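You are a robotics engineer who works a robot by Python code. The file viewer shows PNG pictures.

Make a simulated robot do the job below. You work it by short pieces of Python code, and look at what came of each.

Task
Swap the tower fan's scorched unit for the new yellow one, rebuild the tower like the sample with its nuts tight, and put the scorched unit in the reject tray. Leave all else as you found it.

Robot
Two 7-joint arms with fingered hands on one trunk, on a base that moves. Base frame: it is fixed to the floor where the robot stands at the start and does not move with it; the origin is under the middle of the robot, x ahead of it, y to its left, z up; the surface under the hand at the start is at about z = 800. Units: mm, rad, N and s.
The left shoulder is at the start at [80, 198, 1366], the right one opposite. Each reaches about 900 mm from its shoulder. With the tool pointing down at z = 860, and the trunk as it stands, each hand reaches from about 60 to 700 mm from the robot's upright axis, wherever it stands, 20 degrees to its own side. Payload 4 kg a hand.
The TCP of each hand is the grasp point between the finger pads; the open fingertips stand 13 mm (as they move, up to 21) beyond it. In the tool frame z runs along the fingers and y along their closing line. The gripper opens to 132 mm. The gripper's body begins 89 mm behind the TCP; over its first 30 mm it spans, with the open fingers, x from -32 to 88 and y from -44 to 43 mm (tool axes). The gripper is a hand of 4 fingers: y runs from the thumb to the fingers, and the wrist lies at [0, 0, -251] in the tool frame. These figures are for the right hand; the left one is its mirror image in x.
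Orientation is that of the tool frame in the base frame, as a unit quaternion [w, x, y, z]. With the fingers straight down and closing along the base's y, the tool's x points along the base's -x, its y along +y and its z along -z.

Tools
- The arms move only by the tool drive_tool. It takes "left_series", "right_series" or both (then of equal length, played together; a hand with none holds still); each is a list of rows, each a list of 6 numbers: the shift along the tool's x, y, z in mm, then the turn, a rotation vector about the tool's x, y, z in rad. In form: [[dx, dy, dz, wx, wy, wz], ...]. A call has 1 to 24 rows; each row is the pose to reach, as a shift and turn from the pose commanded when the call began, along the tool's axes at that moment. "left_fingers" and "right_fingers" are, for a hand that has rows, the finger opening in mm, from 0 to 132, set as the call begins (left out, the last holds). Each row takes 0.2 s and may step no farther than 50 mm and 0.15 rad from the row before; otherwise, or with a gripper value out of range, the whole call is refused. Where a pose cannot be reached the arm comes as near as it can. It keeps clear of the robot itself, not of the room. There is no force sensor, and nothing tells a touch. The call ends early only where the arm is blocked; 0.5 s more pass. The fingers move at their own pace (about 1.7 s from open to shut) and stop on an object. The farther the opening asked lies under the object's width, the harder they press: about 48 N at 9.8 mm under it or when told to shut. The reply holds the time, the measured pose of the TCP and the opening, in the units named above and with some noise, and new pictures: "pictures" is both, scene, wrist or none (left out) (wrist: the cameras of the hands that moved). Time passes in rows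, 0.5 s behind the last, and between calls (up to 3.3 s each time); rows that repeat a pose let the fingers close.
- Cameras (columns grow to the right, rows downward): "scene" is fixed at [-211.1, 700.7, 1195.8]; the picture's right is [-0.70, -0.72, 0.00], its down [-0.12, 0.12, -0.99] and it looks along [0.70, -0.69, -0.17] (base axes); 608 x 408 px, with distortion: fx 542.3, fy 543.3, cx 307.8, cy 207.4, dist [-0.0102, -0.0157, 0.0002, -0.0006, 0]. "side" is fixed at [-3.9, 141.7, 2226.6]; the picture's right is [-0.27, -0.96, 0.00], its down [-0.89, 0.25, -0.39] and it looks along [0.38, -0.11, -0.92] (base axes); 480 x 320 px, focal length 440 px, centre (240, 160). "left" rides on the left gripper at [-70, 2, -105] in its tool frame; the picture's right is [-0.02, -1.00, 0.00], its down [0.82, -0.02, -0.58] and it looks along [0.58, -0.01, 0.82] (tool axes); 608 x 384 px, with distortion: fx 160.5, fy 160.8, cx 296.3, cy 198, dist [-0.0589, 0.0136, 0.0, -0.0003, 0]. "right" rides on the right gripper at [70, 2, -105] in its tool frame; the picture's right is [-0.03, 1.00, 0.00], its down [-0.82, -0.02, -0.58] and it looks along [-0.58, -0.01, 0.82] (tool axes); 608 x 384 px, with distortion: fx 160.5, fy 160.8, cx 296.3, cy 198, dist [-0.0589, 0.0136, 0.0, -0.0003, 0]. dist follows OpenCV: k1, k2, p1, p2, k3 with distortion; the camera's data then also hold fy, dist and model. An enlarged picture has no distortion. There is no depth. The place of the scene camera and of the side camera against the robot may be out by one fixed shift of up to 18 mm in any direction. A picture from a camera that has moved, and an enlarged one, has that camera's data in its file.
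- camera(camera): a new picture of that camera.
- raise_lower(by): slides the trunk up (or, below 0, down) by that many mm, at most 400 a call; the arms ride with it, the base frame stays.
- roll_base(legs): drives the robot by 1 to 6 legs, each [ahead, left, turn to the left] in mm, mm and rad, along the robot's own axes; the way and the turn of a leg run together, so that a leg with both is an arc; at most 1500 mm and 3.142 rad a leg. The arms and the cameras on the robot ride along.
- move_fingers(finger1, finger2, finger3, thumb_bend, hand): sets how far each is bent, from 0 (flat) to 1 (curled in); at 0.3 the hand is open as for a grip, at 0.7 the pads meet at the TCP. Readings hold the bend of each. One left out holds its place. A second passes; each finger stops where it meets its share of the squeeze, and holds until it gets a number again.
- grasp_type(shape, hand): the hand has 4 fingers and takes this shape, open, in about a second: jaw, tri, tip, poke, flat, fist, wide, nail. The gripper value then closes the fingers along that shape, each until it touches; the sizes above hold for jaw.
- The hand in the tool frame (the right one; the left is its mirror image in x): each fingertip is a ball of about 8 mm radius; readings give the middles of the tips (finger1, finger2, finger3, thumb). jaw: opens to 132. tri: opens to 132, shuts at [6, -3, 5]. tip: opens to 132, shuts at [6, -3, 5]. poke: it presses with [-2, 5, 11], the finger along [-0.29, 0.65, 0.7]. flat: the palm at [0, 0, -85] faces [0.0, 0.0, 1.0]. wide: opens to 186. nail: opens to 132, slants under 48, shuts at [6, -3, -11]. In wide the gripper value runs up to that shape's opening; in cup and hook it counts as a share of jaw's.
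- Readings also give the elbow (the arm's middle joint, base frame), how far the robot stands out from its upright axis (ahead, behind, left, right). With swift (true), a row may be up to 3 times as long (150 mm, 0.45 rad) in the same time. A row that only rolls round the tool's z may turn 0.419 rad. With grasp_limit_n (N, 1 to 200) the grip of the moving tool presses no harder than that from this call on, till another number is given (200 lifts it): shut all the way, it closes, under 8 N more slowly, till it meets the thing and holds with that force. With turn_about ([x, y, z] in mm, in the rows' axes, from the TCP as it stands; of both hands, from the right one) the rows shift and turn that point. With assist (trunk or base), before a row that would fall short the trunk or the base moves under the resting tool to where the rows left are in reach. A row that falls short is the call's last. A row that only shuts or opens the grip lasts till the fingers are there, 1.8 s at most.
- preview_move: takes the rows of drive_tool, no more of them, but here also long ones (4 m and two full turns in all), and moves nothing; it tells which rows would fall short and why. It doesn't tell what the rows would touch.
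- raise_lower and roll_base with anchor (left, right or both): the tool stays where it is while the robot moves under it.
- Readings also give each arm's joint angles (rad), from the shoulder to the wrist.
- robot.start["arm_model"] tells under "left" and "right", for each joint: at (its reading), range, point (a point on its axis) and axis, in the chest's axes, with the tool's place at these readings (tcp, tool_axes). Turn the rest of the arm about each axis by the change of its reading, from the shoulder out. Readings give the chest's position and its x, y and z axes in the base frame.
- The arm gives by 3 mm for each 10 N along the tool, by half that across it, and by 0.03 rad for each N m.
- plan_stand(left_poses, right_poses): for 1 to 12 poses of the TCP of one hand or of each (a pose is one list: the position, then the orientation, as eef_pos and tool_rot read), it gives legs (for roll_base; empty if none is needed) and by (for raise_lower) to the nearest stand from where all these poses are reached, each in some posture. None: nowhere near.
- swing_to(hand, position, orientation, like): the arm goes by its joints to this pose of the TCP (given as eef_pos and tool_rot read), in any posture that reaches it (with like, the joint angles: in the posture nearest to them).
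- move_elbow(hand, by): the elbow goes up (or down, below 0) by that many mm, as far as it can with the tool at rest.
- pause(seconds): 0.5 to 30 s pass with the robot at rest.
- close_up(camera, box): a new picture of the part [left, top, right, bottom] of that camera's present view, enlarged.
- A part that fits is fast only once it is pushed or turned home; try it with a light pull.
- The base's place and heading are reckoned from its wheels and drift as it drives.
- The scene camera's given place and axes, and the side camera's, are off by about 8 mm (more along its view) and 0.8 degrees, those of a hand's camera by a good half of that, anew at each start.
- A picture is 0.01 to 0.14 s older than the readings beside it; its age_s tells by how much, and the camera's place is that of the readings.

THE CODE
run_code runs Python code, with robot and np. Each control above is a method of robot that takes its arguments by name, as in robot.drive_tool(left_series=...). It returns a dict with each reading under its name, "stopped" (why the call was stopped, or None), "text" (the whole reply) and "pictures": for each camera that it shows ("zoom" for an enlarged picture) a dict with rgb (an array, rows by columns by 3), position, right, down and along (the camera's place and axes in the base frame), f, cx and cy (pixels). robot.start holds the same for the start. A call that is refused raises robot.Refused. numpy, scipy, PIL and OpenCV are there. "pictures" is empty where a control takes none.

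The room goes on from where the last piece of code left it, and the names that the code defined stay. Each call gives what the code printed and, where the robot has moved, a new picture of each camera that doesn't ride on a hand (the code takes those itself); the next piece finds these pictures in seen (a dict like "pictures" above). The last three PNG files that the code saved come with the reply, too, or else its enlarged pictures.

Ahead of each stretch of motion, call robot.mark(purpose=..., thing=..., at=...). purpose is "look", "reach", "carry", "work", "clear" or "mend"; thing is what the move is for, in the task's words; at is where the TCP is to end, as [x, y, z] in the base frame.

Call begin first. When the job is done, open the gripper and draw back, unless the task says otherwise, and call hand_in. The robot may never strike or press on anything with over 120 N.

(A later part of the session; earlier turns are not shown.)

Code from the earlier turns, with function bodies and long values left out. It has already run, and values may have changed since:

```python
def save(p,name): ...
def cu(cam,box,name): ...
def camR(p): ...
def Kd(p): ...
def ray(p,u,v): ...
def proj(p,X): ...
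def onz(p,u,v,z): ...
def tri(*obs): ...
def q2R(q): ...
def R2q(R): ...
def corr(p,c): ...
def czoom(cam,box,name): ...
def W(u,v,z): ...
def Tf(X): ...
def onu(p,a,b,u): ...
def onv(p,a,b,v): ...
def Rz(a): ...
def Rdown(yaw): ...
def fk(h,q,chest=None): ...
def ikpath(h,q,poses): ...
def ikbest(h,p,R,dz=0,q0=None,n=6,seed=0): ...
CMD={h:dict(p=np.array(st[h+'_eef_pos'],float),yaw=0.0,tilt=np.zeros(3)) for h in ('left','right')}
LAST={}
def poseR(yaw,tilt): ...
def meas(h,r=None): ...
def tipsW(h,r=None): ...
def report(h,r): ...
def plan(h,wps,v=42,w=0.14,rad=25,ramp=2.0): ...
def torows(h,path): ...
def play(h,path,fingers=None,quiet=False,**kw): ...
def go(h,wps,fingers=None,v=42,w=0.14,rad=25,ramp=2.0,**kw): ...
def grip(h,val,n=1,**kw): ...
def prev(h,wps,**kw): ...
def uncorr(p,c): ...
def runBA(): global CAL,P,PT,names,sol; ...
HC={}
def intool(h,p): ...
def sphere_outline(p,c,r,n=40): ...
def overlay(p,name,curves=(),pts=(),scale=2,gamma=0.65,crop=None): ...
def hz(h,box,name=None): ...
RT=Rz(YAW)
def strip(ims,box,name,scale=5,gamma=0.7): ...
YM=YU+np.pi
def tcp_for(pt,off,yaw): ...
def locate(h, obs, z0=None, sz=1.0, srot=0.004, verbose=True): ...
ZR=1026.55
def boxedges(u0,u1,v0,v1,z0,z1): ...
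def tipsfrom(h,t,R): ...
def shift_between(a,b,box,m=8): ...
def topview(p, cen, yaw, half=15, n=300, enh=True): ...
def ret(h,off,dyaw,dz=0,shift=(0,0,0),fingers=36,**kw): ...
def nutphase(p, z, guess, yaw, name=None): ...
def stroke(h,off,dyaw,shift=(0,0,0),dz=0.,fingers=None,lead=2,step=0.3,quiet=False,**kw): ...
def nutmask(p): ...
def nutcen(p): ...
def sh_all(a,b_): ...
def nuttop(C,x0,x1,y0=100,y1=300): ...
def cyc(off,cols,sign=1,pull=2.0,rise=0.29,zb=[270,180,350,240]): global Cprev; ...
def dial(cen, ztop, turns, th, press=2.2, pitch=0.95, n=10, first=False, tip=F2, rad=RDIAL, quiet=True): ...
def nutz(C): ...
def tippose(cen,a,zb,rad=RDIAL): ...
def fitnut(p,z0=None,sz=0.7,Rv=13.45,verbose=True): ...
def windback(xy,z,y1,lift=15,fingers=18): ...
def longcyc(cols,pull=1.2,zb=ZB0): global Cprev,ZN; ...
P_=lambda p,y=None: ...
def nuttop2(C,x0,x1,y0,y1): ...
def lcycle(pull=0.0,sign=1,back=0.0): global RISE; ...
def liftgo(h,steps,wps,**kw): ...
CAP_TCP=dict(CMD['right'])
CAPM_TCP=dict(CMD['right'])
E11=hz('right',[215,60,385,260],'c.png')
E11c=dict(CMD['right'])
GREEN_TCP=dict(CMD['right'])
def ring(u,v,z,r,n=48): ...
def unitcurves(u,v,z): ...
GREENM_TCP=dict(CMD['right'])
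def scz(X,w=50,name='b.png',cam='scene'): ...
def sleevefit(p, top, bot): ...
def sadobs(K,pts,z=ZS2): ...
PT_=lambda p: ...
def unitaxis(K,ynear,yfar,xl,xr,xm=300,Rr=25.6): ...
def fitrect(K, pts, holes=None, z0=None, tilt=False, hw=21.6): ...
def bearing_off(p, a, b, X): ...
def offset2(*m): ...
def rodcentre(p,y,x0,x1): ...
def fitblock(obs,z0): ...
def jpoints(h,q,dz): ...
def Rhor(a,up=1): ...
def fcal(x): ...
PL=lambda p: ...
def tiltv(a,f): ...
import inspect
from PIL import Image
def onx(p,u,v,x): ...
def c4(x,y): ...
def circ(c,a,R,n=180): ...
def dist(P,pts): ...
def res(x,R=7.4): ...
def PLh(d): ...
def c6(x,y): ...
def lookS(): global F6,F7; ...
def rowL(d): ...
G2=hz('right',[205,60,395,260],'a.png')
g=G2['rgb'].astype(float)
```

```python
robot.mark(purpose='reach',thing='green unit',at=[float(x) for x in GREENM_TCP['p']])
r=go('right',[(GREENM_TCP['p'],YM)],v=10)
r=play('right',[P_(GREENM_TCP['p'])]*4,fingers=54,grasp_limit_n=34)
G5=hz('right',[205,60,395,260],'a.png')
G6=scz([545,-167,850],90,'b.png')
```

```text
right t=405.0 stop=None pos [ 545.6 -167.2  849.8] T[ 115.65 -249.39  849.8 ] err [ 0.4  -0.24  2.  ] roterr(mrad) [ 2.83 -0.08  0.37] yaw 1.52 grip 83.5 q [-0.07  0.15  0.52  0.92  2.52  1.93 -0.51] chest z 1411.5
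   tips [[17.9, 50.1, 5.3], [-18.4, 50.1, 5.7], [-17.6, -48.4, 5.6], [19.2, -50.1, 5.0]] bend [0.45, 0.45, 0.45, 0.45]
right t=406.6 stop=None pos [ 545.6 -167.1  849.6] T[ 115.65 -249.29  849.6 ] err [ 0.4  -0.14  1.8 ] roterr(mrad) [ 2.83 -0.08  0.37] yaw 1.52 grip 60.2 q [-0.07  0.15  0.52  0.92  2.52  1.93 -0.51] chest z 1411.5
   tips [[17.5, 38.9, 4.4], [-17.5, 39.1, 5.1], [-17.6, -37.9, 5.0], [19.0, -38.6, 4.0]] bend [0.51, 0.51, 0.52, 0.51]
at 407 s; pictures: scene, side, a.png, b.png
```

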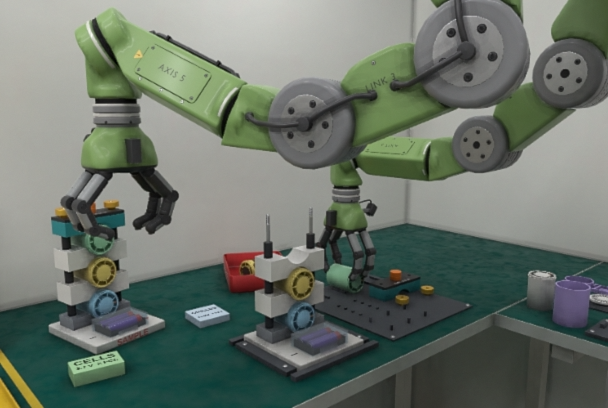

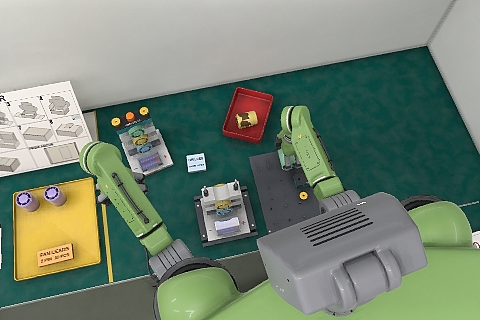

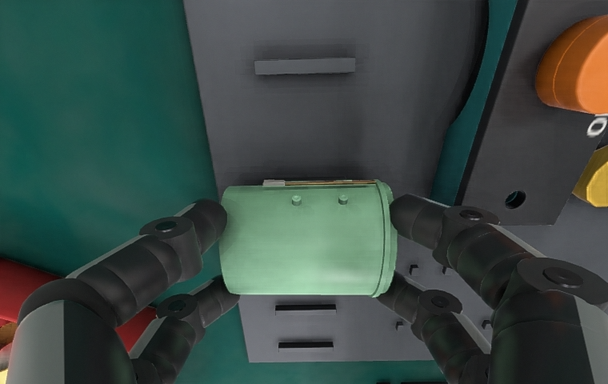

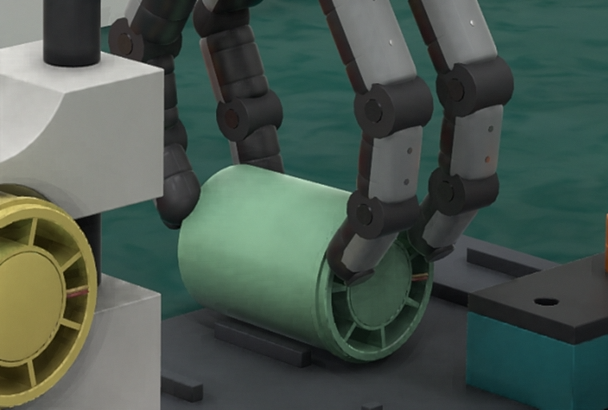

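```python
robot.mark(purpose='carry',thing='green unit',at=[float(x) for x in GREEN_TCP['p']])
r=robot.raise_lower(by=33); LAST['r']=r; print(r['text'])
G7=hz('right',[205,60,395,260],'a.png')
```

```text
clock: 407.6
left_eef_pos: [487.6, 359.0, 1039.6]
left_tool_rot: [0.0, 0.0, 1.0, 0.001]
left_grip_width: 47.2
left_shape: nail
left_bend: [0.6, 0.6, 0.6, 0.43]
left_fingertips: [[-18.2, 31.4, -10.6], [18.2, 30.3, -11.1], [18.1, -31.0, -10.8], [-18.2, -30.7, -10.9]]
left_joint angles: [0.38, -0.098, 1.077, 1.028, 1.129, -2.679, 2.321]
left_elbow: [213.7, 251.3, 1195.0]
right_eef_pos: [545.8, -167.5, 871.0]
right_tool_rot: [0.001, -0.688, 0.726, 0.001]
right_grip_width: 60.8
right_shape: jaw
right_bend: [0.51, 0.51, 0.52, 0.51]
right_fingertips: [[17.5, 38.9, 4.4], [-17.5, 39.1, 5.1], [-17.6, -37.9, 5.0], [19.2, -37.6, 5.0]]
right_joint angles: [-0.065, 0.147, 0.529, 0.916, 2.515, 1.936, -0.511]
right_elbow: [237.0, -184.8, 1151.8]
right hand out of reach, approached as far as the arm can: row 1
trunk travel left (down, up): [-840.0, 0.0]
robot x, y, heading: [0.4, -2.5, -0.0]
stands out: [616.0, 275.0, 437.0, 275.0]
chest position: [2.7, 0.1, 1428.0]
chest axes: [[1.0, 0.0, -0.0024], [0.0, 1.0, -0.0005], [0.0024, 0.0005, 1.0]]
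at 408 s; pictures: scene, side, a.png
```

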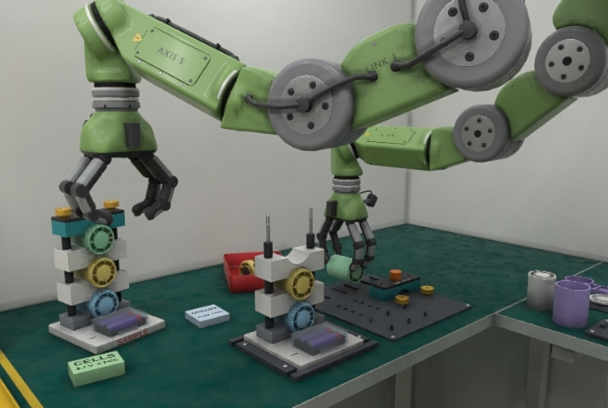

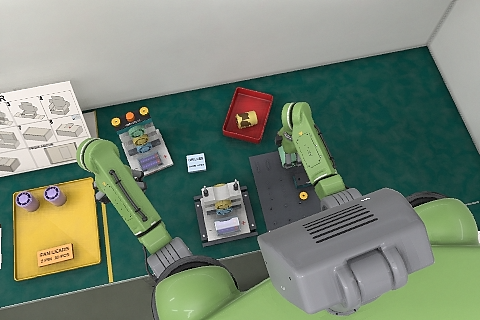

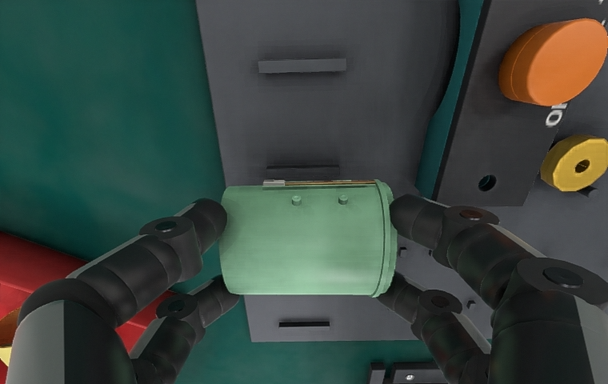

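```python
print(robot.preview_move(right_series=[[0,0,0,0,0,0]])['text'])
print(robot.preview_move(left_series=[[0,0,0,0,0,0]])['text'])
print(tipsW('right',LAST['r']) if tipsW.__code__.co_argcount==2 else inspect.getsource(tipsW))
print(CMD)
```

```text
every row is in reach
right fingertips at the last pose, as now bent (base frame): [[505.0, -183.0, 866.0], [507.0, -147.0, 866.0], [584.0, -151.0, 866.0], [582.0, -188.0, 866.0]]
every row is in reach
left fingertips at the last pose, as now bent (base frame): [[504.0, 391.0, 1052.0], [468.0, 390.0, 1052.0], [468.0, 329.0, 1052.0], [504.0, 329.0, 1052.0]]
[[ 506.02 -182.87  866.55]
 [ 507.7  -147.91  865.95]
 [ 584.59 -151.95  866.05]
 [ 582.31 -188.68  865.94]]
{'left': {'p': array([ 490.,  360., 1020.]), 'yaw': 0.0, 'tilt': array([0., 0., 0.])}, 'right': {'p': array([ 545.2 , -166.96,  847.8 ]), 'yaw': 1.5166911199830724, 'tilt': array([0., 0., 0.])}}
at 408 s; pictures: scene, side
```

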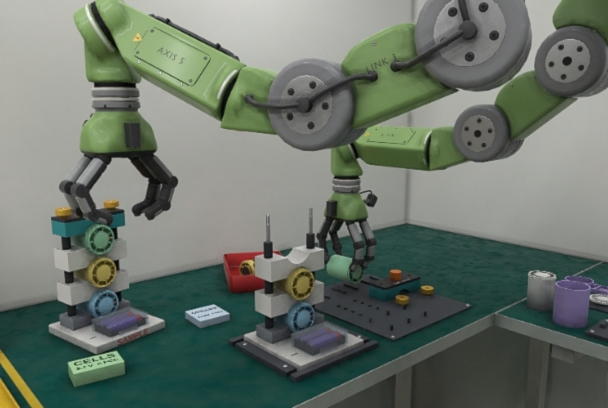

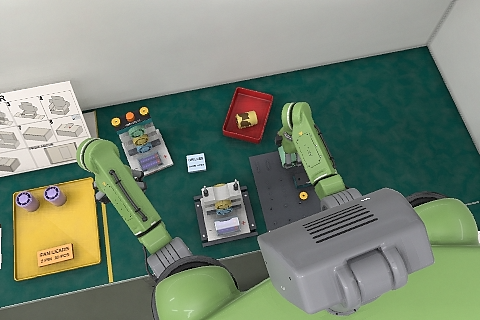

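```python
CMD['right']['p']=np.array([545.5,-167.1,869.6]); CMD['left']['p']=np.array([490,360,1039.5])
hov=GREEN_TCP['p']+[-1,0,13]
w_=[(np.array([545.5,-160,920]),YM),(W(104,-20,1018),YM),(W(60,1,1016),YM),(hov+[0,0,8],YM),(hov,YM)]
prev('right',w_)
r=go('right',w_,v=34,rad=35,ramp=3)
G8=hz('right',[205,60,395,260],'a.png')
G9=scz([444,88,950],110,'b.png')
G10=scz([444,88,970],70,'c.png',cam='side')
```

```text
12 every row is in reach
right fingertips at the last pose, as now bent (base frame): [[404.0, 73.0, 993.0], [406.0, 109.0, 993.0], [483.0, 105.0, 993.0], [481.0, 68.0, 993.0]]
right t=411.1 stop=None pos [444.8  88.3 998.5] T[  1.18   0.28 998.5 ] err [-0.33 -0.62  1.8 ] roterr(mrad) [0.   0.   0.37] yaw 1.52 grip 60.4 q [-0.67  0.06  0.82  1.04  2.18  2.48 -0.25] chest z 1427.2
   tips [[17.5, 38.9, 4.4], [-17.5, 39.1, 5.1], [-17.6, -37.9, 5.0], [19.2, -37.6, 5.0]] bend [0.51, 0.51, 0.52, 0.51]
at 411 s; pictures: scene, side, a.png, b.png, c.png
```

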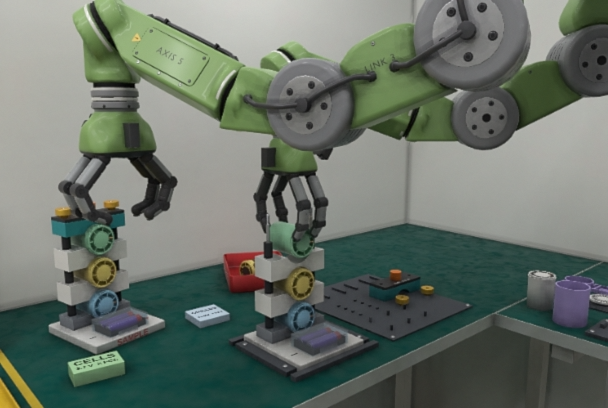

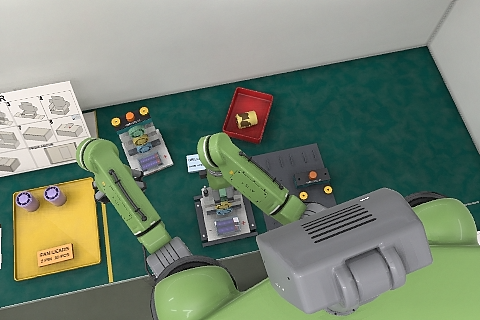

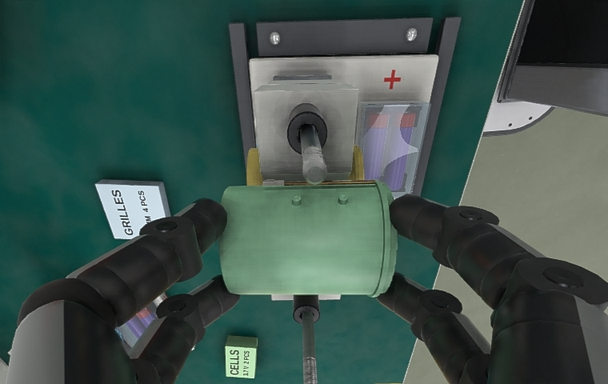

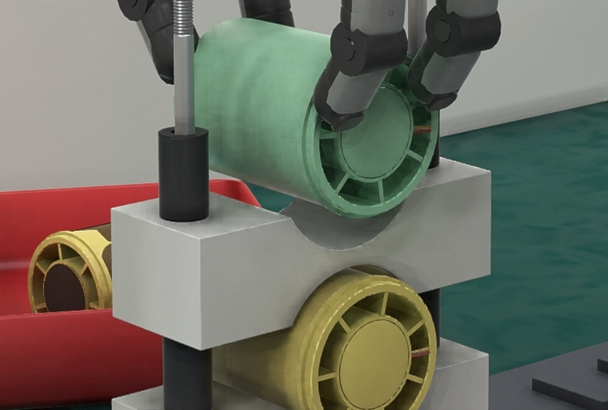

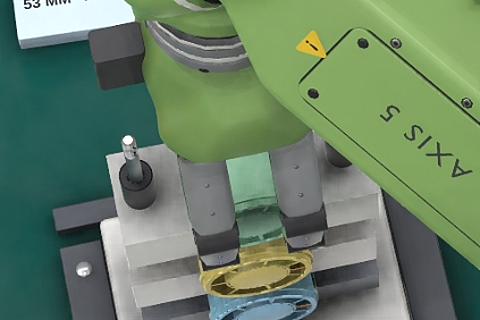

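```python
Image.fromarray(G8['rgb']).crop((230,60,390,200)).resize((1120,980),Image.LANCZOS).save('a.png')
Image.fromarray(G8['rgb']).crop((230,270,390,384)).resize((1120,798),Image.LANCZOS).save('b.png')
print('unit',unitaxis(G8,185.6,294.5,220.5,398,Rr=24.5))
for z in (16.5,17.8,19):
    print(z,onz(G8,307,124.5,z),onz(G8,306.5,314,z), onz(G8,315,171,z-45.85))
```

```text
unit (array([-0.56,  1.23, 18.28]), np.float64(65.50435662459597))
16.5 [48.52  0.97 16.5 ] [-45.28   0.66  16.5 ] [ 46.19   1.56 -29.35]
17.8 [48.3  1.  17.8] [-46.55   0.69  17.8 ] [ 45.79   1.63 -28.05]
19 [48.09  1.04 19.  ] [-47.73   0.72  19.  ] [ 45.41   1.69 -26.85]
at 411 s; pictures: a.png, b.png
```

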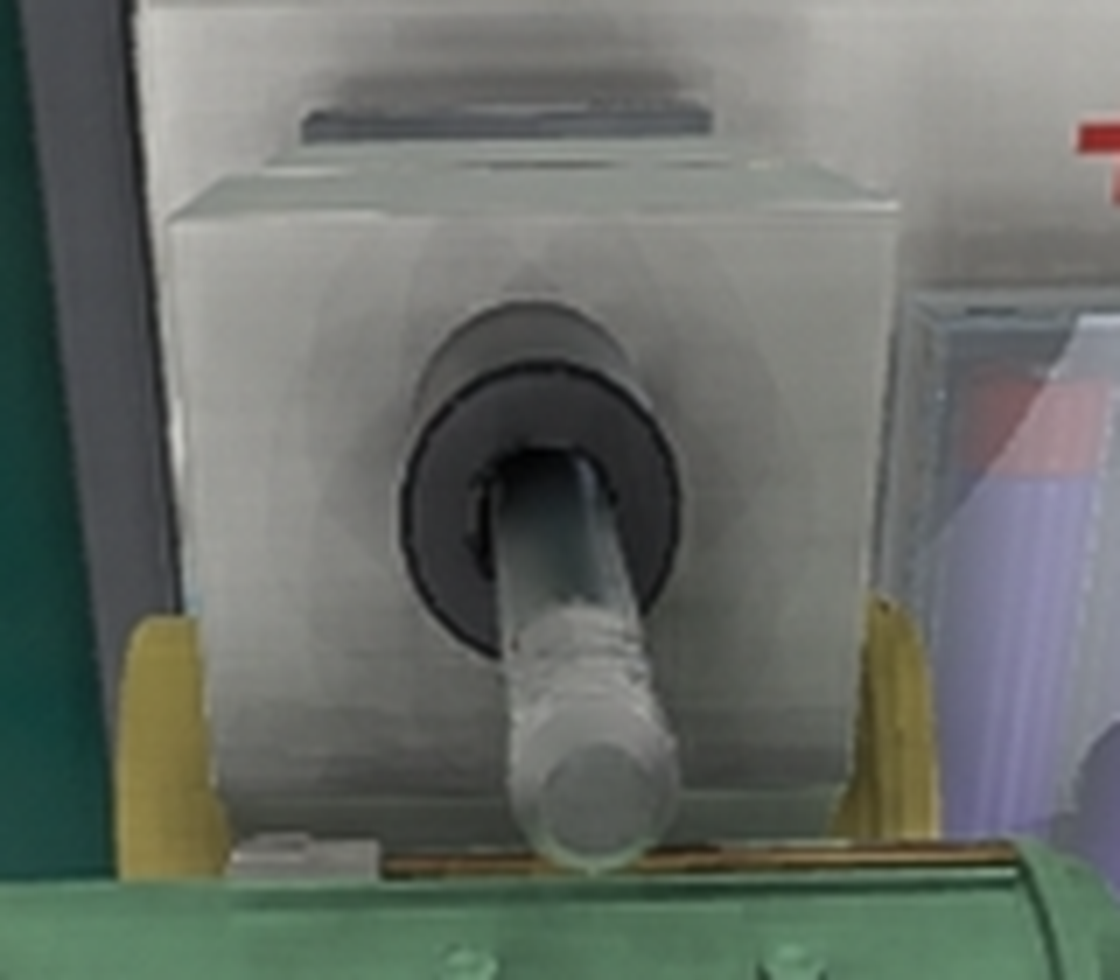

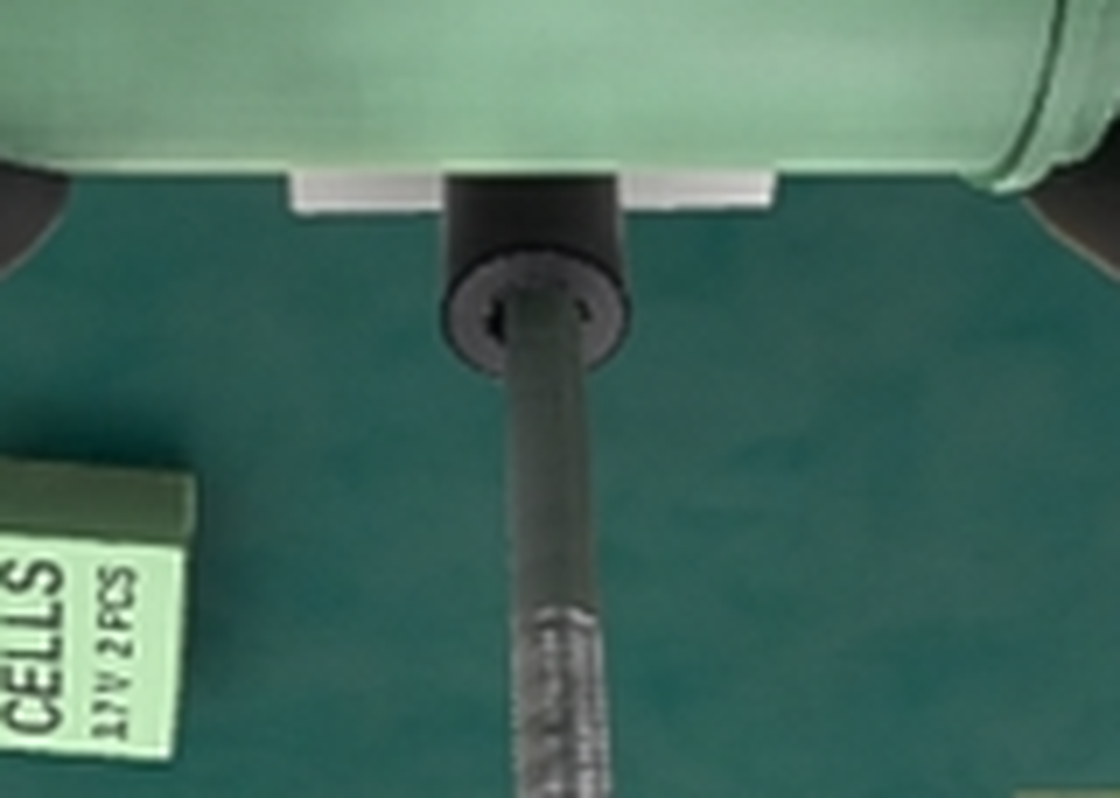

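```python
a7=lambda x,y:(230+x/7-.43,60+y/7-.43); b7=lambda x,y:(230+x/7-.43,270+y/7-.43)
for z in (16.5,17.8):
    print(z,'sleeves',onz(G8,*a7(541,512),z),onz(G8,*b7(536,313),z),'rod',onz(G8,*a7(593,797),z-45.85))
    print('  corners',[onz(G8,*k,z+25.7)[:2].round(1) for k in (a7(170,222),a7(900,205),b7(296,213),b7(775,208))])
print('yellow ends',onz(G8,*a7(117,780),75),onz(G8,*a7(940,790),75))
```

```text
16.5 sleeves [45.79  0.91 16.5 ] [-45.49   0.46  16.5 ] rod [ 45.63   1.4  -29.35]
  corners [array([ 57.2, -20.3]), array([57.1, 22.7]), array([-57.7, -20.8]), array([-57.9,  22.9])]
17.8 sleeves [45.54  0.95 17.8 ] [-46.77   0.49  17.8 ] rod [ 45.21   1.47 -28.05]
  corners [array([ 57.1, -20.4]), array([57., 23.]), array([-58.8, -21. ]), array([-59.1,  23.1])]
yellow ends [ 14.43 -33.12  75.  ] [12.14 36.13 75.  ]
at 411 s; pictures: none, as the robot has not moved
```

```python
RM=Rdown(YM)
seat=CMD['right']['p']+RM@np.array([0.4,0,11.8])
robot.mark(purpose='carry',thing='green unit',at=[float(x) for x in seat])
r=go('right',[(seat,YM)],v=4)
G11=hz('right',[205,60,395,260],'a.png')
G12=scz([444,88,950],110,'b.png')
```

```text
right t=412.7 stop=None pos [443.4  89.  986.8] T[ -0.25   0.9  986.8 ] err [-1.7   0.48  1.9 ] roterr(mrad) [ 1.38 -1.45  3.2 ] yaw 1.52 grip 60.4 q [-0.67  0.06  0.78  1.06  2.21  2.43 -0.21] chest z 1427.3
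   tips [[17.5, 38.9, 4.4], [-17.5, 39.1, 5.1], [-17.6, -37.9, 5.0], [19.2, -37.6, 5.0]] bend [0.51, 0.51, 0.52, 0.51]
at 413 s; pictures: scene, side, a.png, b.png
```

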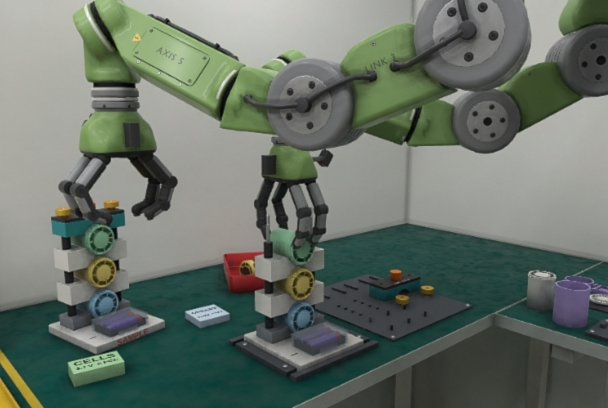

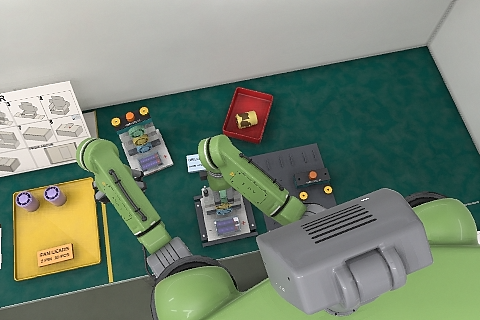

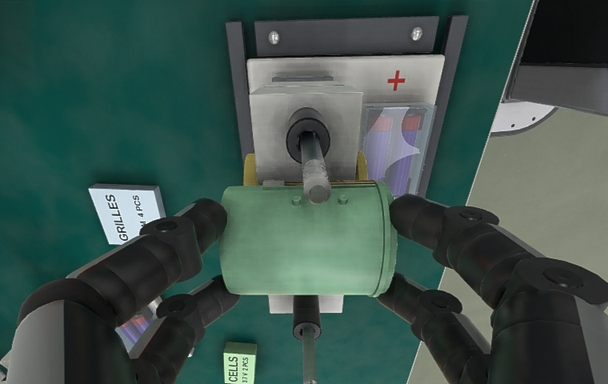

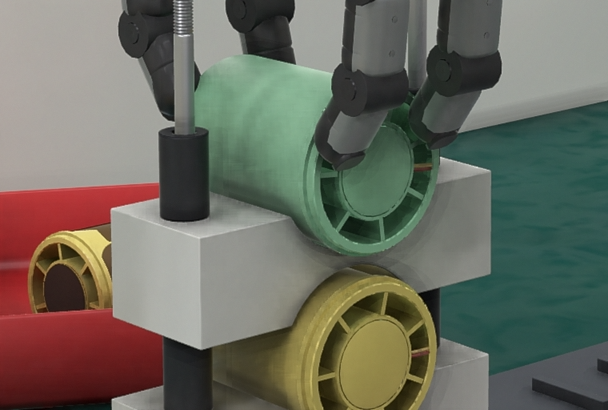

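```python
c0=CMD['right']['p'].copy()
robot.mark(purpose='clear',thing='green unit',at=[float(c0[0]),float(c0[1]),1060.])
path=np.vstack([[P_(c0)]*3,plan('right',[(c0+[0,0,45],YM)],v=16,ramp=1.5)])
r=play('right',path,fingers=82)
G13=hz('right',[205,60,395,260],'a.png')
G14=scz([444,88,930],150,'b.png')
print(E11c, CAPM_TCP); save(E11,'c.png')
```

```text
right t=415.7 stop=None pos [ 444.1   87.9 1030.9] T[   0.5    -0.16 1030.9 ] err [-1.   -0.62  1.  ] roterr(mrad) [ 2.83 -0.08  3.2 ] yaw 1.52 grip 81.7 q [-0.67  0.03  0.94  1.    2.08  2.6  -0.34] chest z 1427.2
   tips [[18.0, 49.1, 5.6], [-17.7, 48.8, 5.8], [-17.1, -49.4, 5.5], [18.6, -48.9, 6.4]] bend [0.45, 0.45, 0.45, 0.45]
{'p': array([ 456. , -226. ,  855.8]), 'yaw': 1.5166911199830724, 'tilt': array([0., 0., 0.])} {'p': array([ 456. , -226. ,  825.8]), 'yaw': 1.5166911199830724, 'tilt': array([0., 0., 0.])}
at 416 s; pictures: scene, side, a.png, b.png, c.png
```

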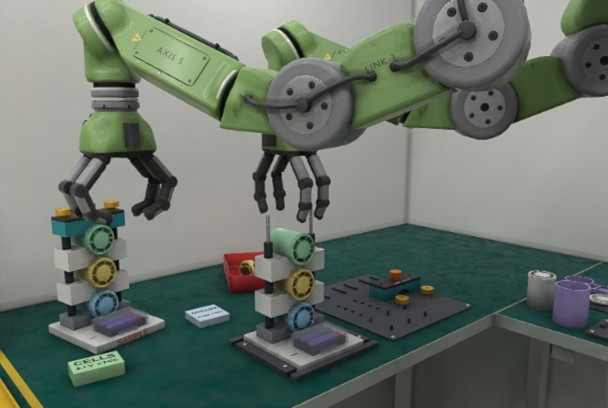

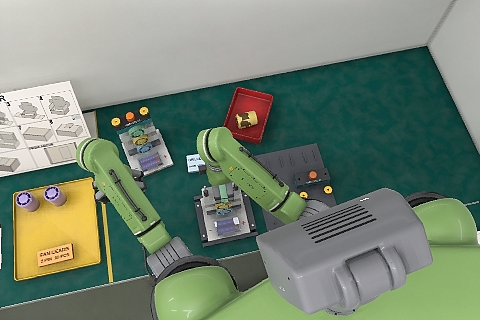

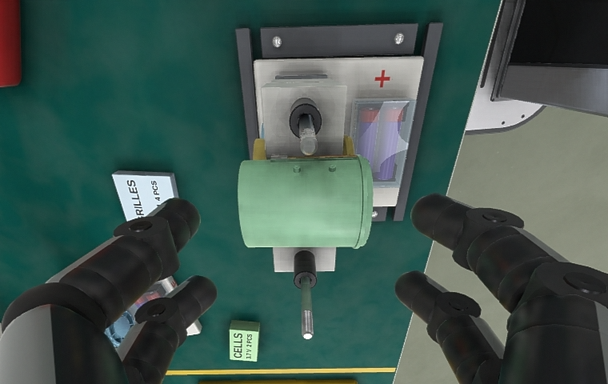

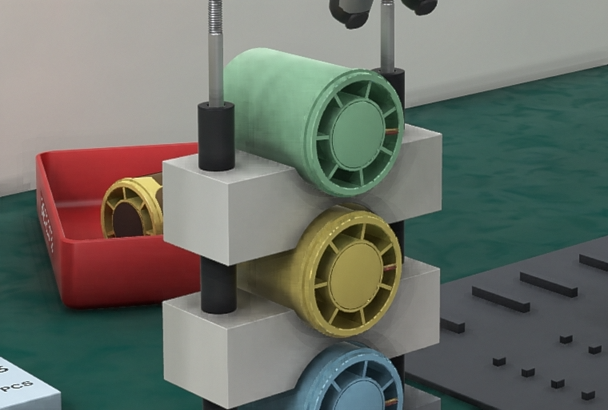

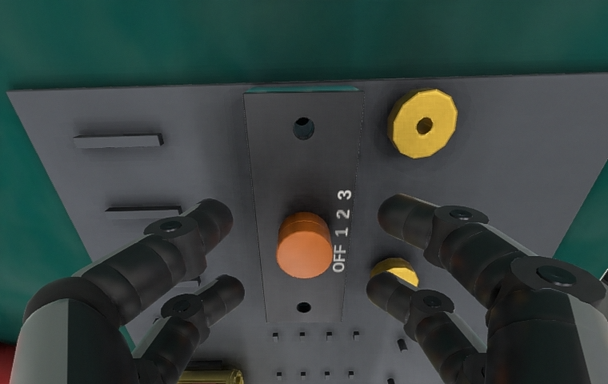

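```python
robot.mark(purpose='reach',thing='cap with switch plate',at=[float(x) for x in CAPM_TCP['p']])
w_=[(W(0,-25,1046),YM),(W(8,-130,1040),YM),(np.array([456,-226,905.]),YM),(np.array([456,-226,855.8]),YM)]
r=go('right',w_,fingers=56,v=40,rad=45,ramp=2.5)
G15=hz('right',[215,60,385,260],'a.png')
print(E11['f'],G15['f'],E11['cx'],G15['cx'],E11['cy'],G15['cy'])
G16=scz([456,-226,825],90,'b.png')
```

```text
right t=418.8 stop=None pos [ 455.6 -227.9  855. ] T[  29.07 -314.87  855.  ] err [-0.4 -1.9 -0.8] roterr(mrad) [1.45 1.38 1.75] yaw 1.52 grip 55.5 q [ 0.08 -0.24  0.72  1.11  2.52  1.94 -0.66] chest z 1433.6
   tips [[18.3, 36.2, 5.5], [-17.8, 35.2, 5.0], [-18.1, -36.5, 4.7], [18.5, -36.2, 5.2]] bend [0.53, 0.53, 0.53, 0.53]
295.5 295.5 296.5 296.5 267.0 267.0
at 419 s; pictures: scene, side, a.png, b.png
```

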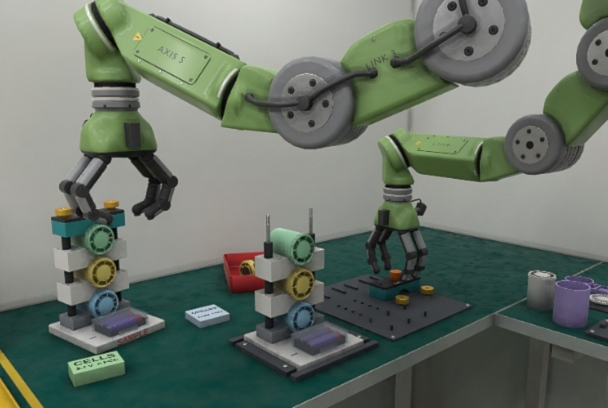

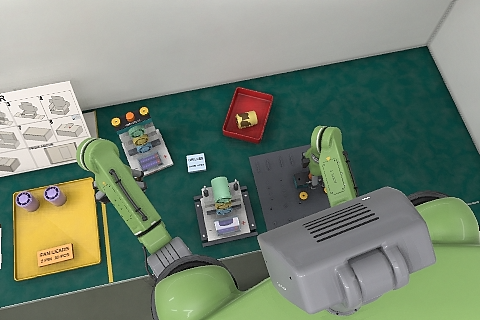

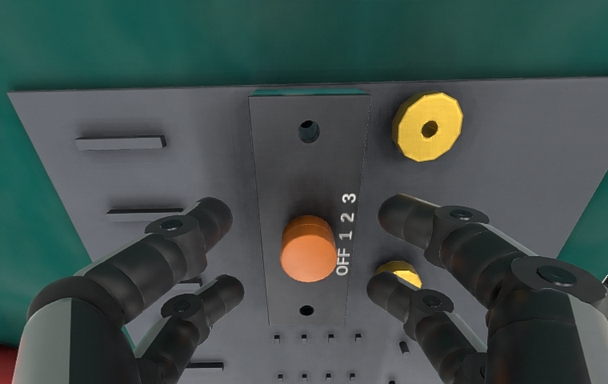

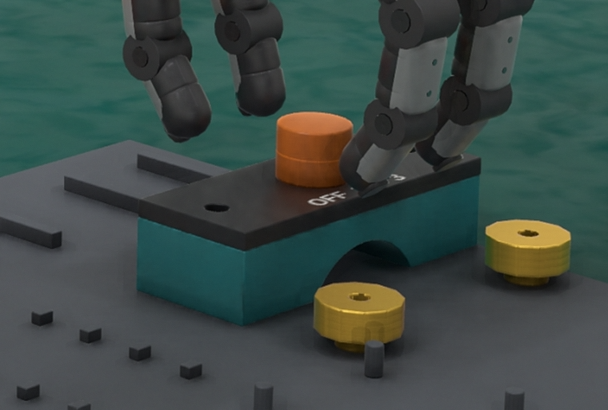

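```python
x0=fitrect(E11,[(244.5,94),(364,92),(265.5,322),(343,321)],[(303.5,128),(304,307)])
x1=fitrect(G15,[(249,97),(370,94.5),(268.5,325),(345.5,324)],[(308.7,131.2),(306.5,311)])
H1=hz('right',[262,80,334,140],'a.png')
H2=hz('right',[272,200,322,240],'b.png')
H3=scz([456,-180,820],40,'c.png')
```

```text
centre [ 0.21 -0.32 22.8 ] rot mrad [ 0.01 -0.82  5.73] res [-1.   0.1  0.6 -0.1  1.5 -0.2 -1.7  0.1  0.5  0.1  0.1 -0.1]
centre [-0.53  1.36 20.88] rot mrad [ 0.1  -0.66  8.19] res [-0.9 -0.2  0.6  0.5  1.   0.1 -1.2  0.4  0.2 -0.1  0.5 -0.8]
at 419 s; pictures: a.png, b.png, c.png
```

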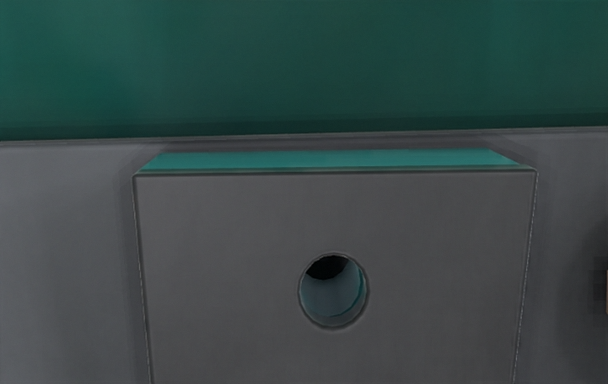

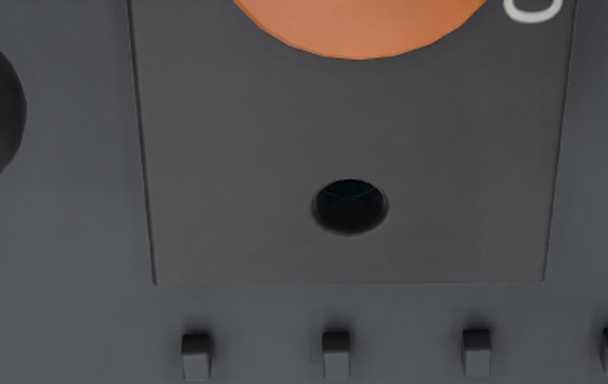

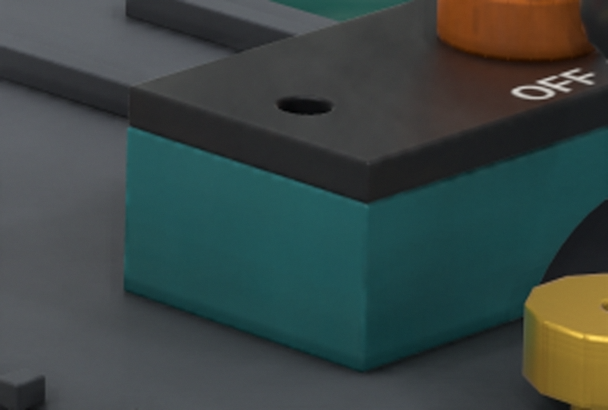

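```python
r=go('right',[(CAPM_TCP['p']+[-0.7,0,0.6],YM)],v=9)
G17=hz('right',[215,60,385,260],'a.png')
G18=scz([456,-226,825],70,'b.png')
```

```text
right t=421.1 stop=None pos [ 455.4 -226.9  827.3] T[  28.81 -313.88  827.3 ] err [ 0.1 -0.9  0.9] roterr(mrad) [ 1.38 -1.45  1.75] yaw 1.52 grip 55.5 q [ 0.08 -0.2   0.65  1.07  2.57  1.83 -0.6 ] chest z 1433.5
   tips [[18.3, 36.2, 5.5], [-17.8, 35.2, 5.0], [-18.1, -36.5, 4.7], [18.5, -36.2, 5.2]] bend [0.53, 0.53, 0.53, 0.53]
at 421 s; pictures: scene, side, a.png, b.png
```

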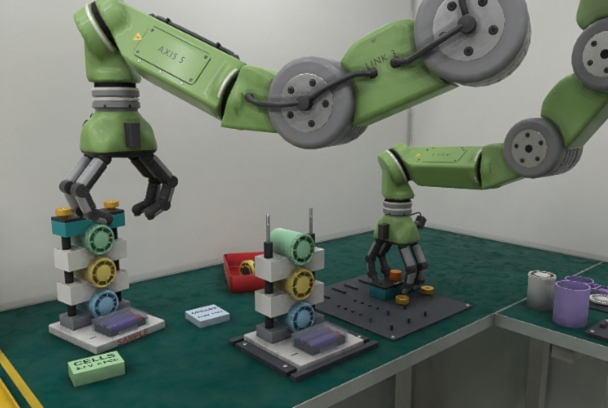

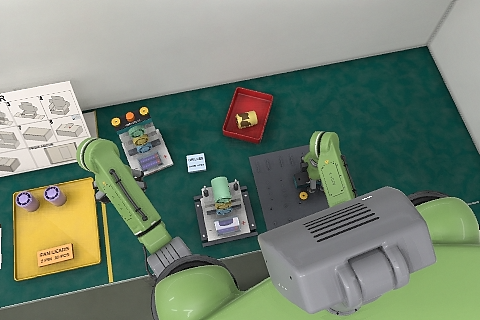

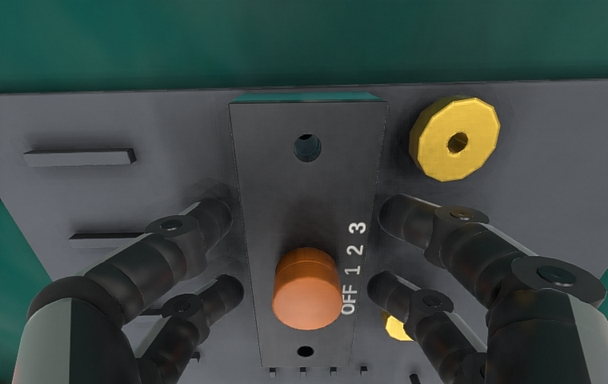

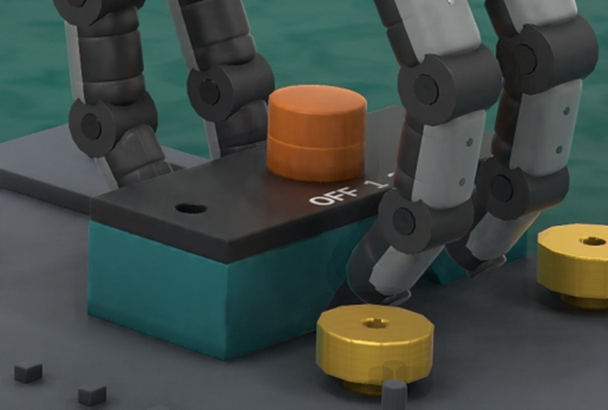

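```python
x2=fitrect(G17,[(229.5,103),(388,101),(260.5,367),(351,366.5)],[(307,147.5),(305.5,351.5)])
```

```text
centre [ 0.67  0.01 -8.28] rot mrad [-0.12 -1.16  9.86] res [-1.1  0.3  0.4  0.3  1.4 -0.1 -1.7 -0.1  0.8 -0.5  0.2 -0. ]
at 421 s; pictures: none, as the robot has not moved
```

```python
c0=CMD['right']['p'].copy()
r=play('right',[P_(c0)]*4,fingers=34,grasp_limit_n=30)
G19=hz('right',[215,60,385,260],'a.png')
G20=scz([456,-226,825],70,'b.png')
```

```text
right t=422.8 stop=None pos [ 455.4 -226.9  827. ] T[  28.81 -313.88  827.  ] err [ 0.1 -0.9  0.6] roterr(mrad) [ 1.38 -1.45  1.75] yaw 1.52 grip 39.6 q [ 0.08 -0.2   0.65  1.07  2.57  1.83 -0.6 ] chest z 1433.5
   tips [[18.5, 27.4, 3.8], [-17.7, 27.2, 5.1], [-18.6, -25.3, 4.5], [18.9, -25.4, 4.5]] bend [0.59, 0.59, 0.59, 0.58]
at 423 s; pictures: scene, side, a.png, b.png
```

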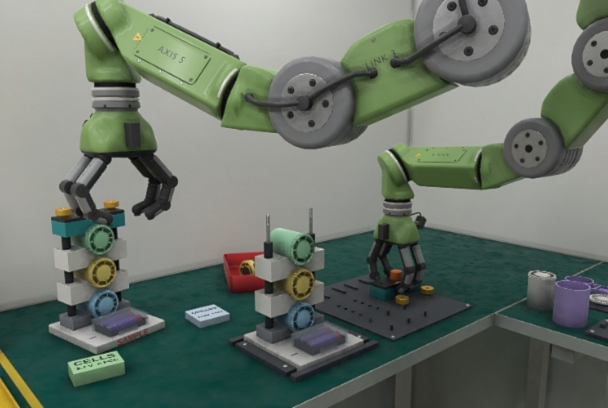

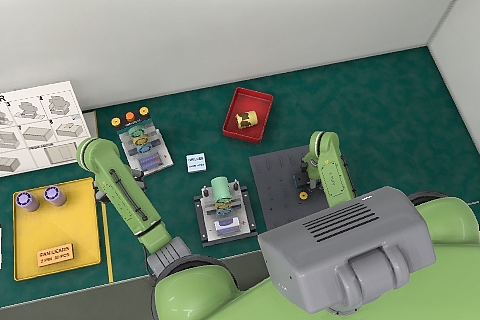

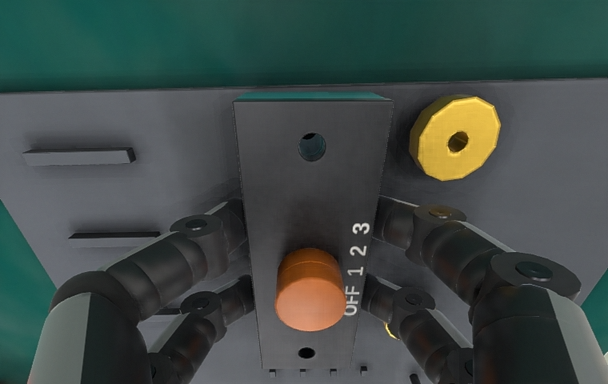

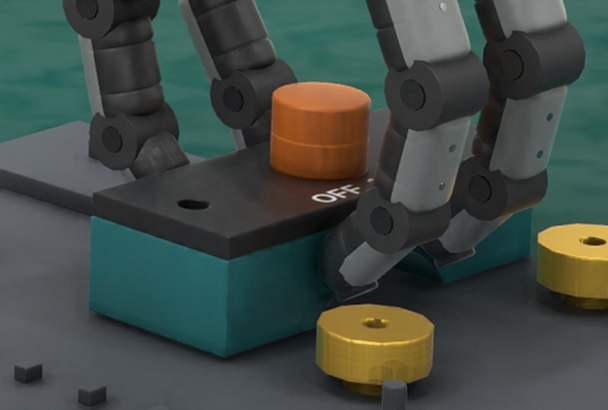

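```python
x3=fitrect(G19,[(234,101),(393.5,99),(261.5,369),(352.5,368.5)],[(312.5,146.5),(306.5,353)],tilt=True)
c0=CMD['right']['p'].copy()
ctr=np.array([445.1,88.5,0])+ (-(RM@np.array([x3[0]+0.1-0.4,x3[1]-1.1,0])))
print(ctr)
hovC=np.array([ctr[0],ctr[1],1055.])
w_=[(c0+[0,0,60],YM),(np.array([450,-120,1050.]),YM),(np.array([447,-20,1066.]),YM),(hovC+[0,0,10],YM),(hovC,YM)]
prev('right',w_)
```

```text
centre [ 1.09  1.04 -8.98] rot mrad [  4.15 -15.94  17.13] res [-0.5 -0.2  0.2  1.   1.2  0.  -1.5  0.1 -0.  -1.   0.8  0.3]
[445.08  89.29   0.  ]
14 every row is in reach
right fingertips at the last pose, as now bent (base frame): [[416.0, 73.0, 1052.0], [418.0, 109.0, 1051.0], [471.0, 106.0, 1052.0], [469.0, 69.0, 1052.0]]
at 423 s; pictures: scene, side
```

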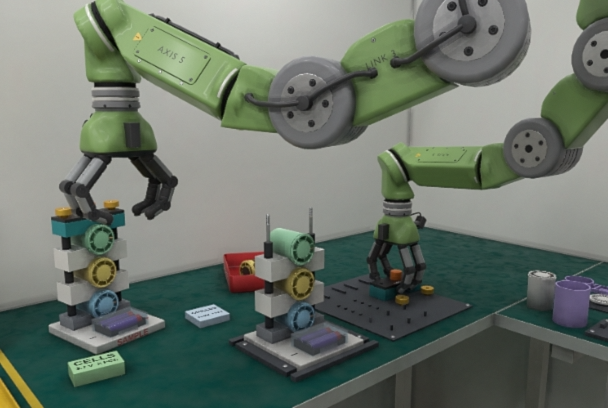

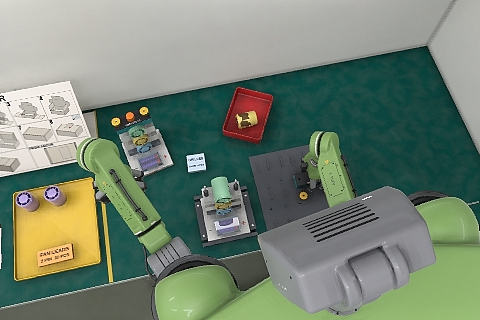

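```python
YC=YM+0.013
w_=[(c0+[0,0,60],YM),(np.array([450,-120,1050.]),YC),(np.array([447,-20,1066.]),YC),(hovC+[0,0,10],YC),(hovC,YC)]
robot.mark(purpose='carry',thing='cap with switch plate',at=[float(hovC[0]),float(hovC[1]),1002.])
r=go('right',w_,v=24,rad=45,ramp=4)
G21=hz('right',[215,60,385,260],'a.png')
G22=scz([444,88,1025],100,'b.png')
H1=hz('right',[272,110,332,160],'c.png')
```

```text
right t=428.1 stop=None pos [ 445.    89.5 1056.3] T[   1.32    1.49 1056.3 ] err [-0.08  0.21  1.3 ] roterr(mrad) [ 0.06  2.83 -4.15] yaw 1.53 grip 39.6 q [-0.67 -0.02  1.16  0.81  2.12  2.55 -0.31] chest z 1433.1
   tips [[18.5, 27.4, 3.8], [-17.7, 27.2, 5.1], [-18.6, -25.3, 4.5], [17.3, -25.9, 3.8]] bend [0.59, 0.59, 0.59, 0.58]
at 428 s; pictures: scene, side, a.png, b.png, c.png
```

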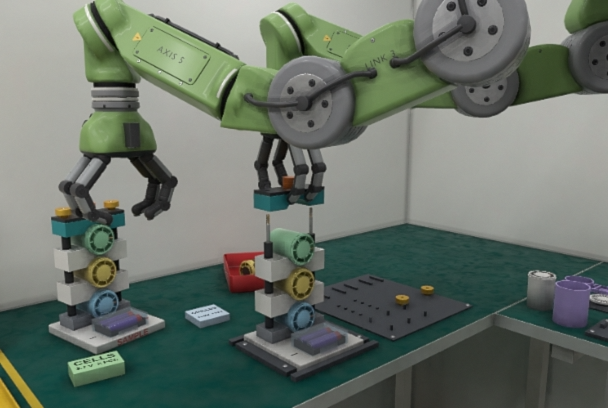

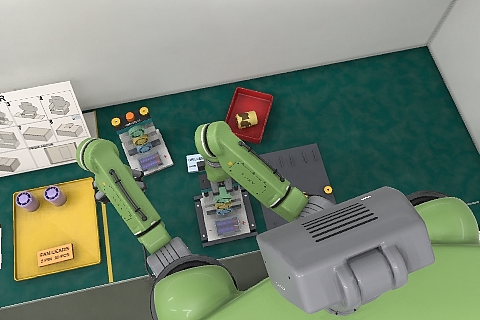

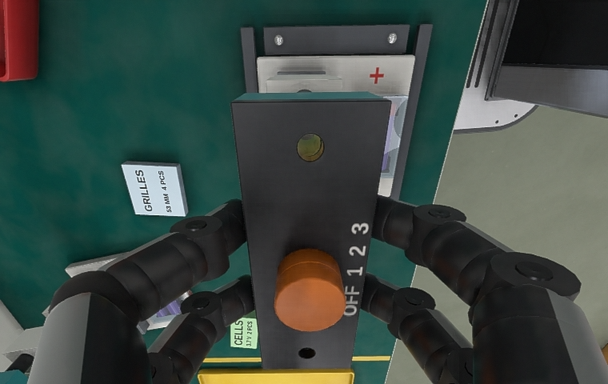

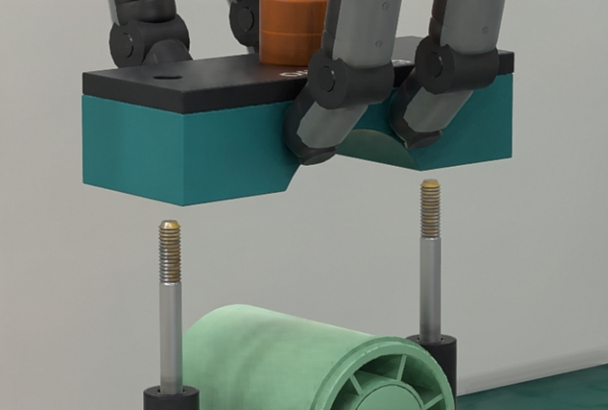

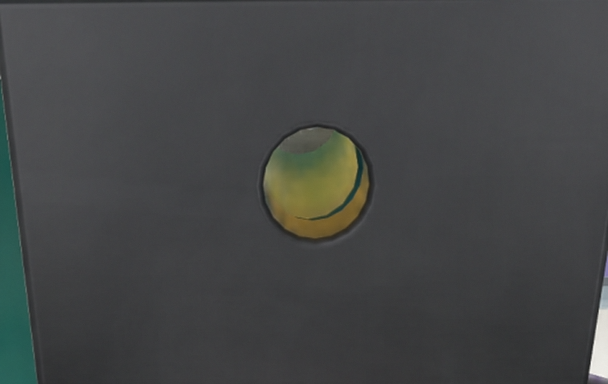

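```python
x4=fitrect(G21,[(232,102),(391.5,100),(262,369),(352.5,368.5)],[(311,147.5),(307,353)],tilt=True)
H2=hz('right',[255,65,355,128],'a.png')
H3=scz([446.6,134.4,1042],44,'b.png')
H4=scz([441.6,42.7,1042],44,'c.png')
```

```text
centre [ 0.86  0.83 -8.94] rot mrad [  0.75 -13.45  11.5 ] res [-0.3  0.3  0.3  0.5  1.1  0.  -1.3  0.  -0.1 -1.1  0.4  0.3]
at 428 s; pictures: a.png, b.png, c.png
```

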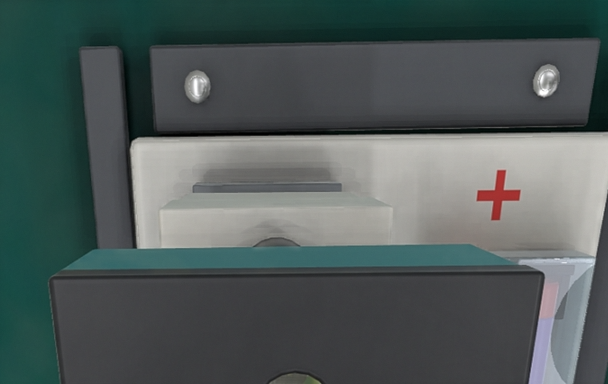

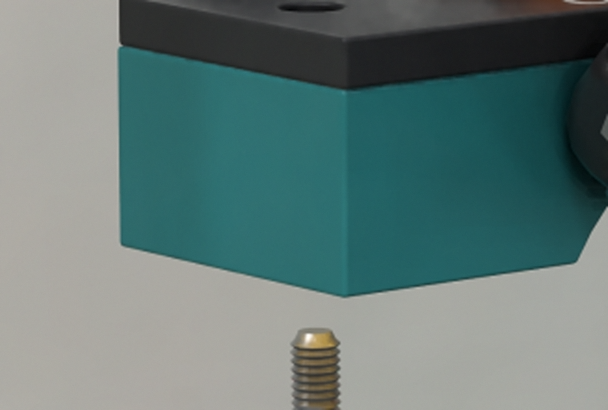

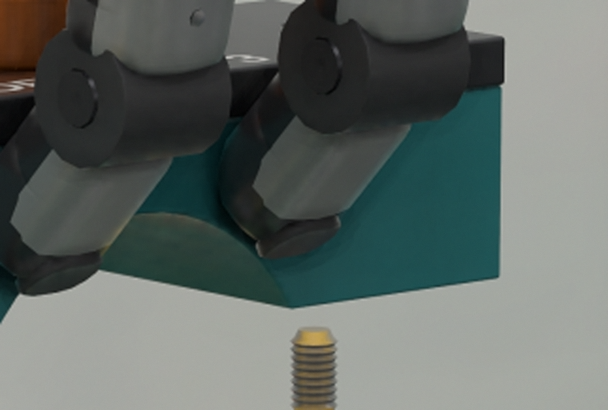

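```python
def bres(p,uv,X):
    o,w=ray(p,*uv); d=(np.array(X)-o)[:2]; L=np.linalg.norm(d); d=d/L; n=np.array([-d[1],d[0]]); w=w[:2]/np.linalg.norm(w[:2])
    return float(n@w*L),RT[:2,:2].T@n
def capoff(H3,H4,lb,lf,rf,rl,rr,hole=None):
    eL,nL=bres(H3,rl,W(0,45.9,ZR)); eR,nR=bres(H4,rr,W(0,-45.9,ZR)); out={}
    for nm,p,uv,X,e in [('left back',H3,lb,(21.65,57.4),eL),('left front',H3,lf,(-21.65,57.4),eL),('right front',H4,rf,(-21.65,-57.4),eR)]+([('hole',H3,hole,(0,45.9),eL)] if hole else []):
        b,n=bres(p,uv,W(X[0],X[1],1034)); out[nm]=(b-e,n); print(nm,round(b-e,2),n)
    print('rod res',eL,eR); return out
o_=capoff(H3,H4,(121,245),(345,297),(499,277),(316,330),(314,329),(312,6))
print('z bottom', [onu(H3,345,297,-21.65),onu(H4,499,277,-21.65),onu(H3,121,245,21.65),onu(H3,316,330,0),onu(H4,314,329,0)])
for z in (99,100,101): print(z,onz(H2,161,208.5,z),onz(H2,391.5,206.5,z))
for z in (21,22): print('cap bottom near corners',onz(H2,94,249,z),onz(H2,476,244.5,z))
print('cap top', onz(H2,50,272,-8.2),onz(H2,545,267,-8.2))
```

```text
left back 0.56 [0.59 0.81]
left front 0.69 [0.61 0.79]
right front 0.4 [0.69 0.73]
hole 0.03 [0.61 0.79]
rod res 0.07923341026045906 -0.24963090237334196
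z bottom [array([ -21.65,   58.37, 1035.3 ]), array([ -21.65,  -57.19, 1034.61]), array([  21.65,   58.19, 1035.29]), array([  -0.  ,   46.  , 1026.69]), array([   0.  ,  -46.24, 1026.47])]
99 [ 58.06 -19.49  99.  ] [57.47 23.04 99.  ]
100 [ 58.01 -19.58 100.  ] [ 57.42  23.17 100.  ]
101 [ 57.96 -19.66 101.  ] [ 57.36  23.29 101.  ]
cap bottom near corners [ 58.21 -20.69  21.  ] [57.73 22.95 21.  ]
cap bottom near corners [ 58.13 -20.84  22.  ] [57.65 23.16 22.  ]
cap top [ 58.93 -20.29  -8.2 ] [58.39 23.05 -8.2 ]
at 428 s; pictures: none, as the robot has not moved
```

```python
p1=CMD['right']['p']+RT@np.array([-0.6,0.1,-5.8])
r=go('right',[(p1,YC)],v=3)
def lookC():
    global H2,H3,H4
    H2=hz('right',[255,65,355,128],'a.png')
    H3=scz([446.6,134.4,1042],44,'b.png')
    H4=scz([441.6,42.7,1042],44,'c.png')
lookC()
```

```text
right t=429.0 stop=None pos [ 443.5   91.1 1050.7] T[  -0.27    3.01 1050.7 ] err [-0.99  1.68  1.5 ] roterr(mrad) [ 1.5   4.21 -1.32] yaw 1.53 grip 39.6 q [-0.67 -0.02  1.14  0.82  2.14  2.53 -0.29] chest z 1433.1
   tips [[18.5, 27.4, 3.8], [-17.7, 27.2, 5.1], [-18.6, -25.3, 4.5], [17.3, -25.9, 3.8]] bend [0.59, 0.59, 0.59, 0.58]
at 429 s; pictures: scene, side, a.png, b.png, c.png
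```

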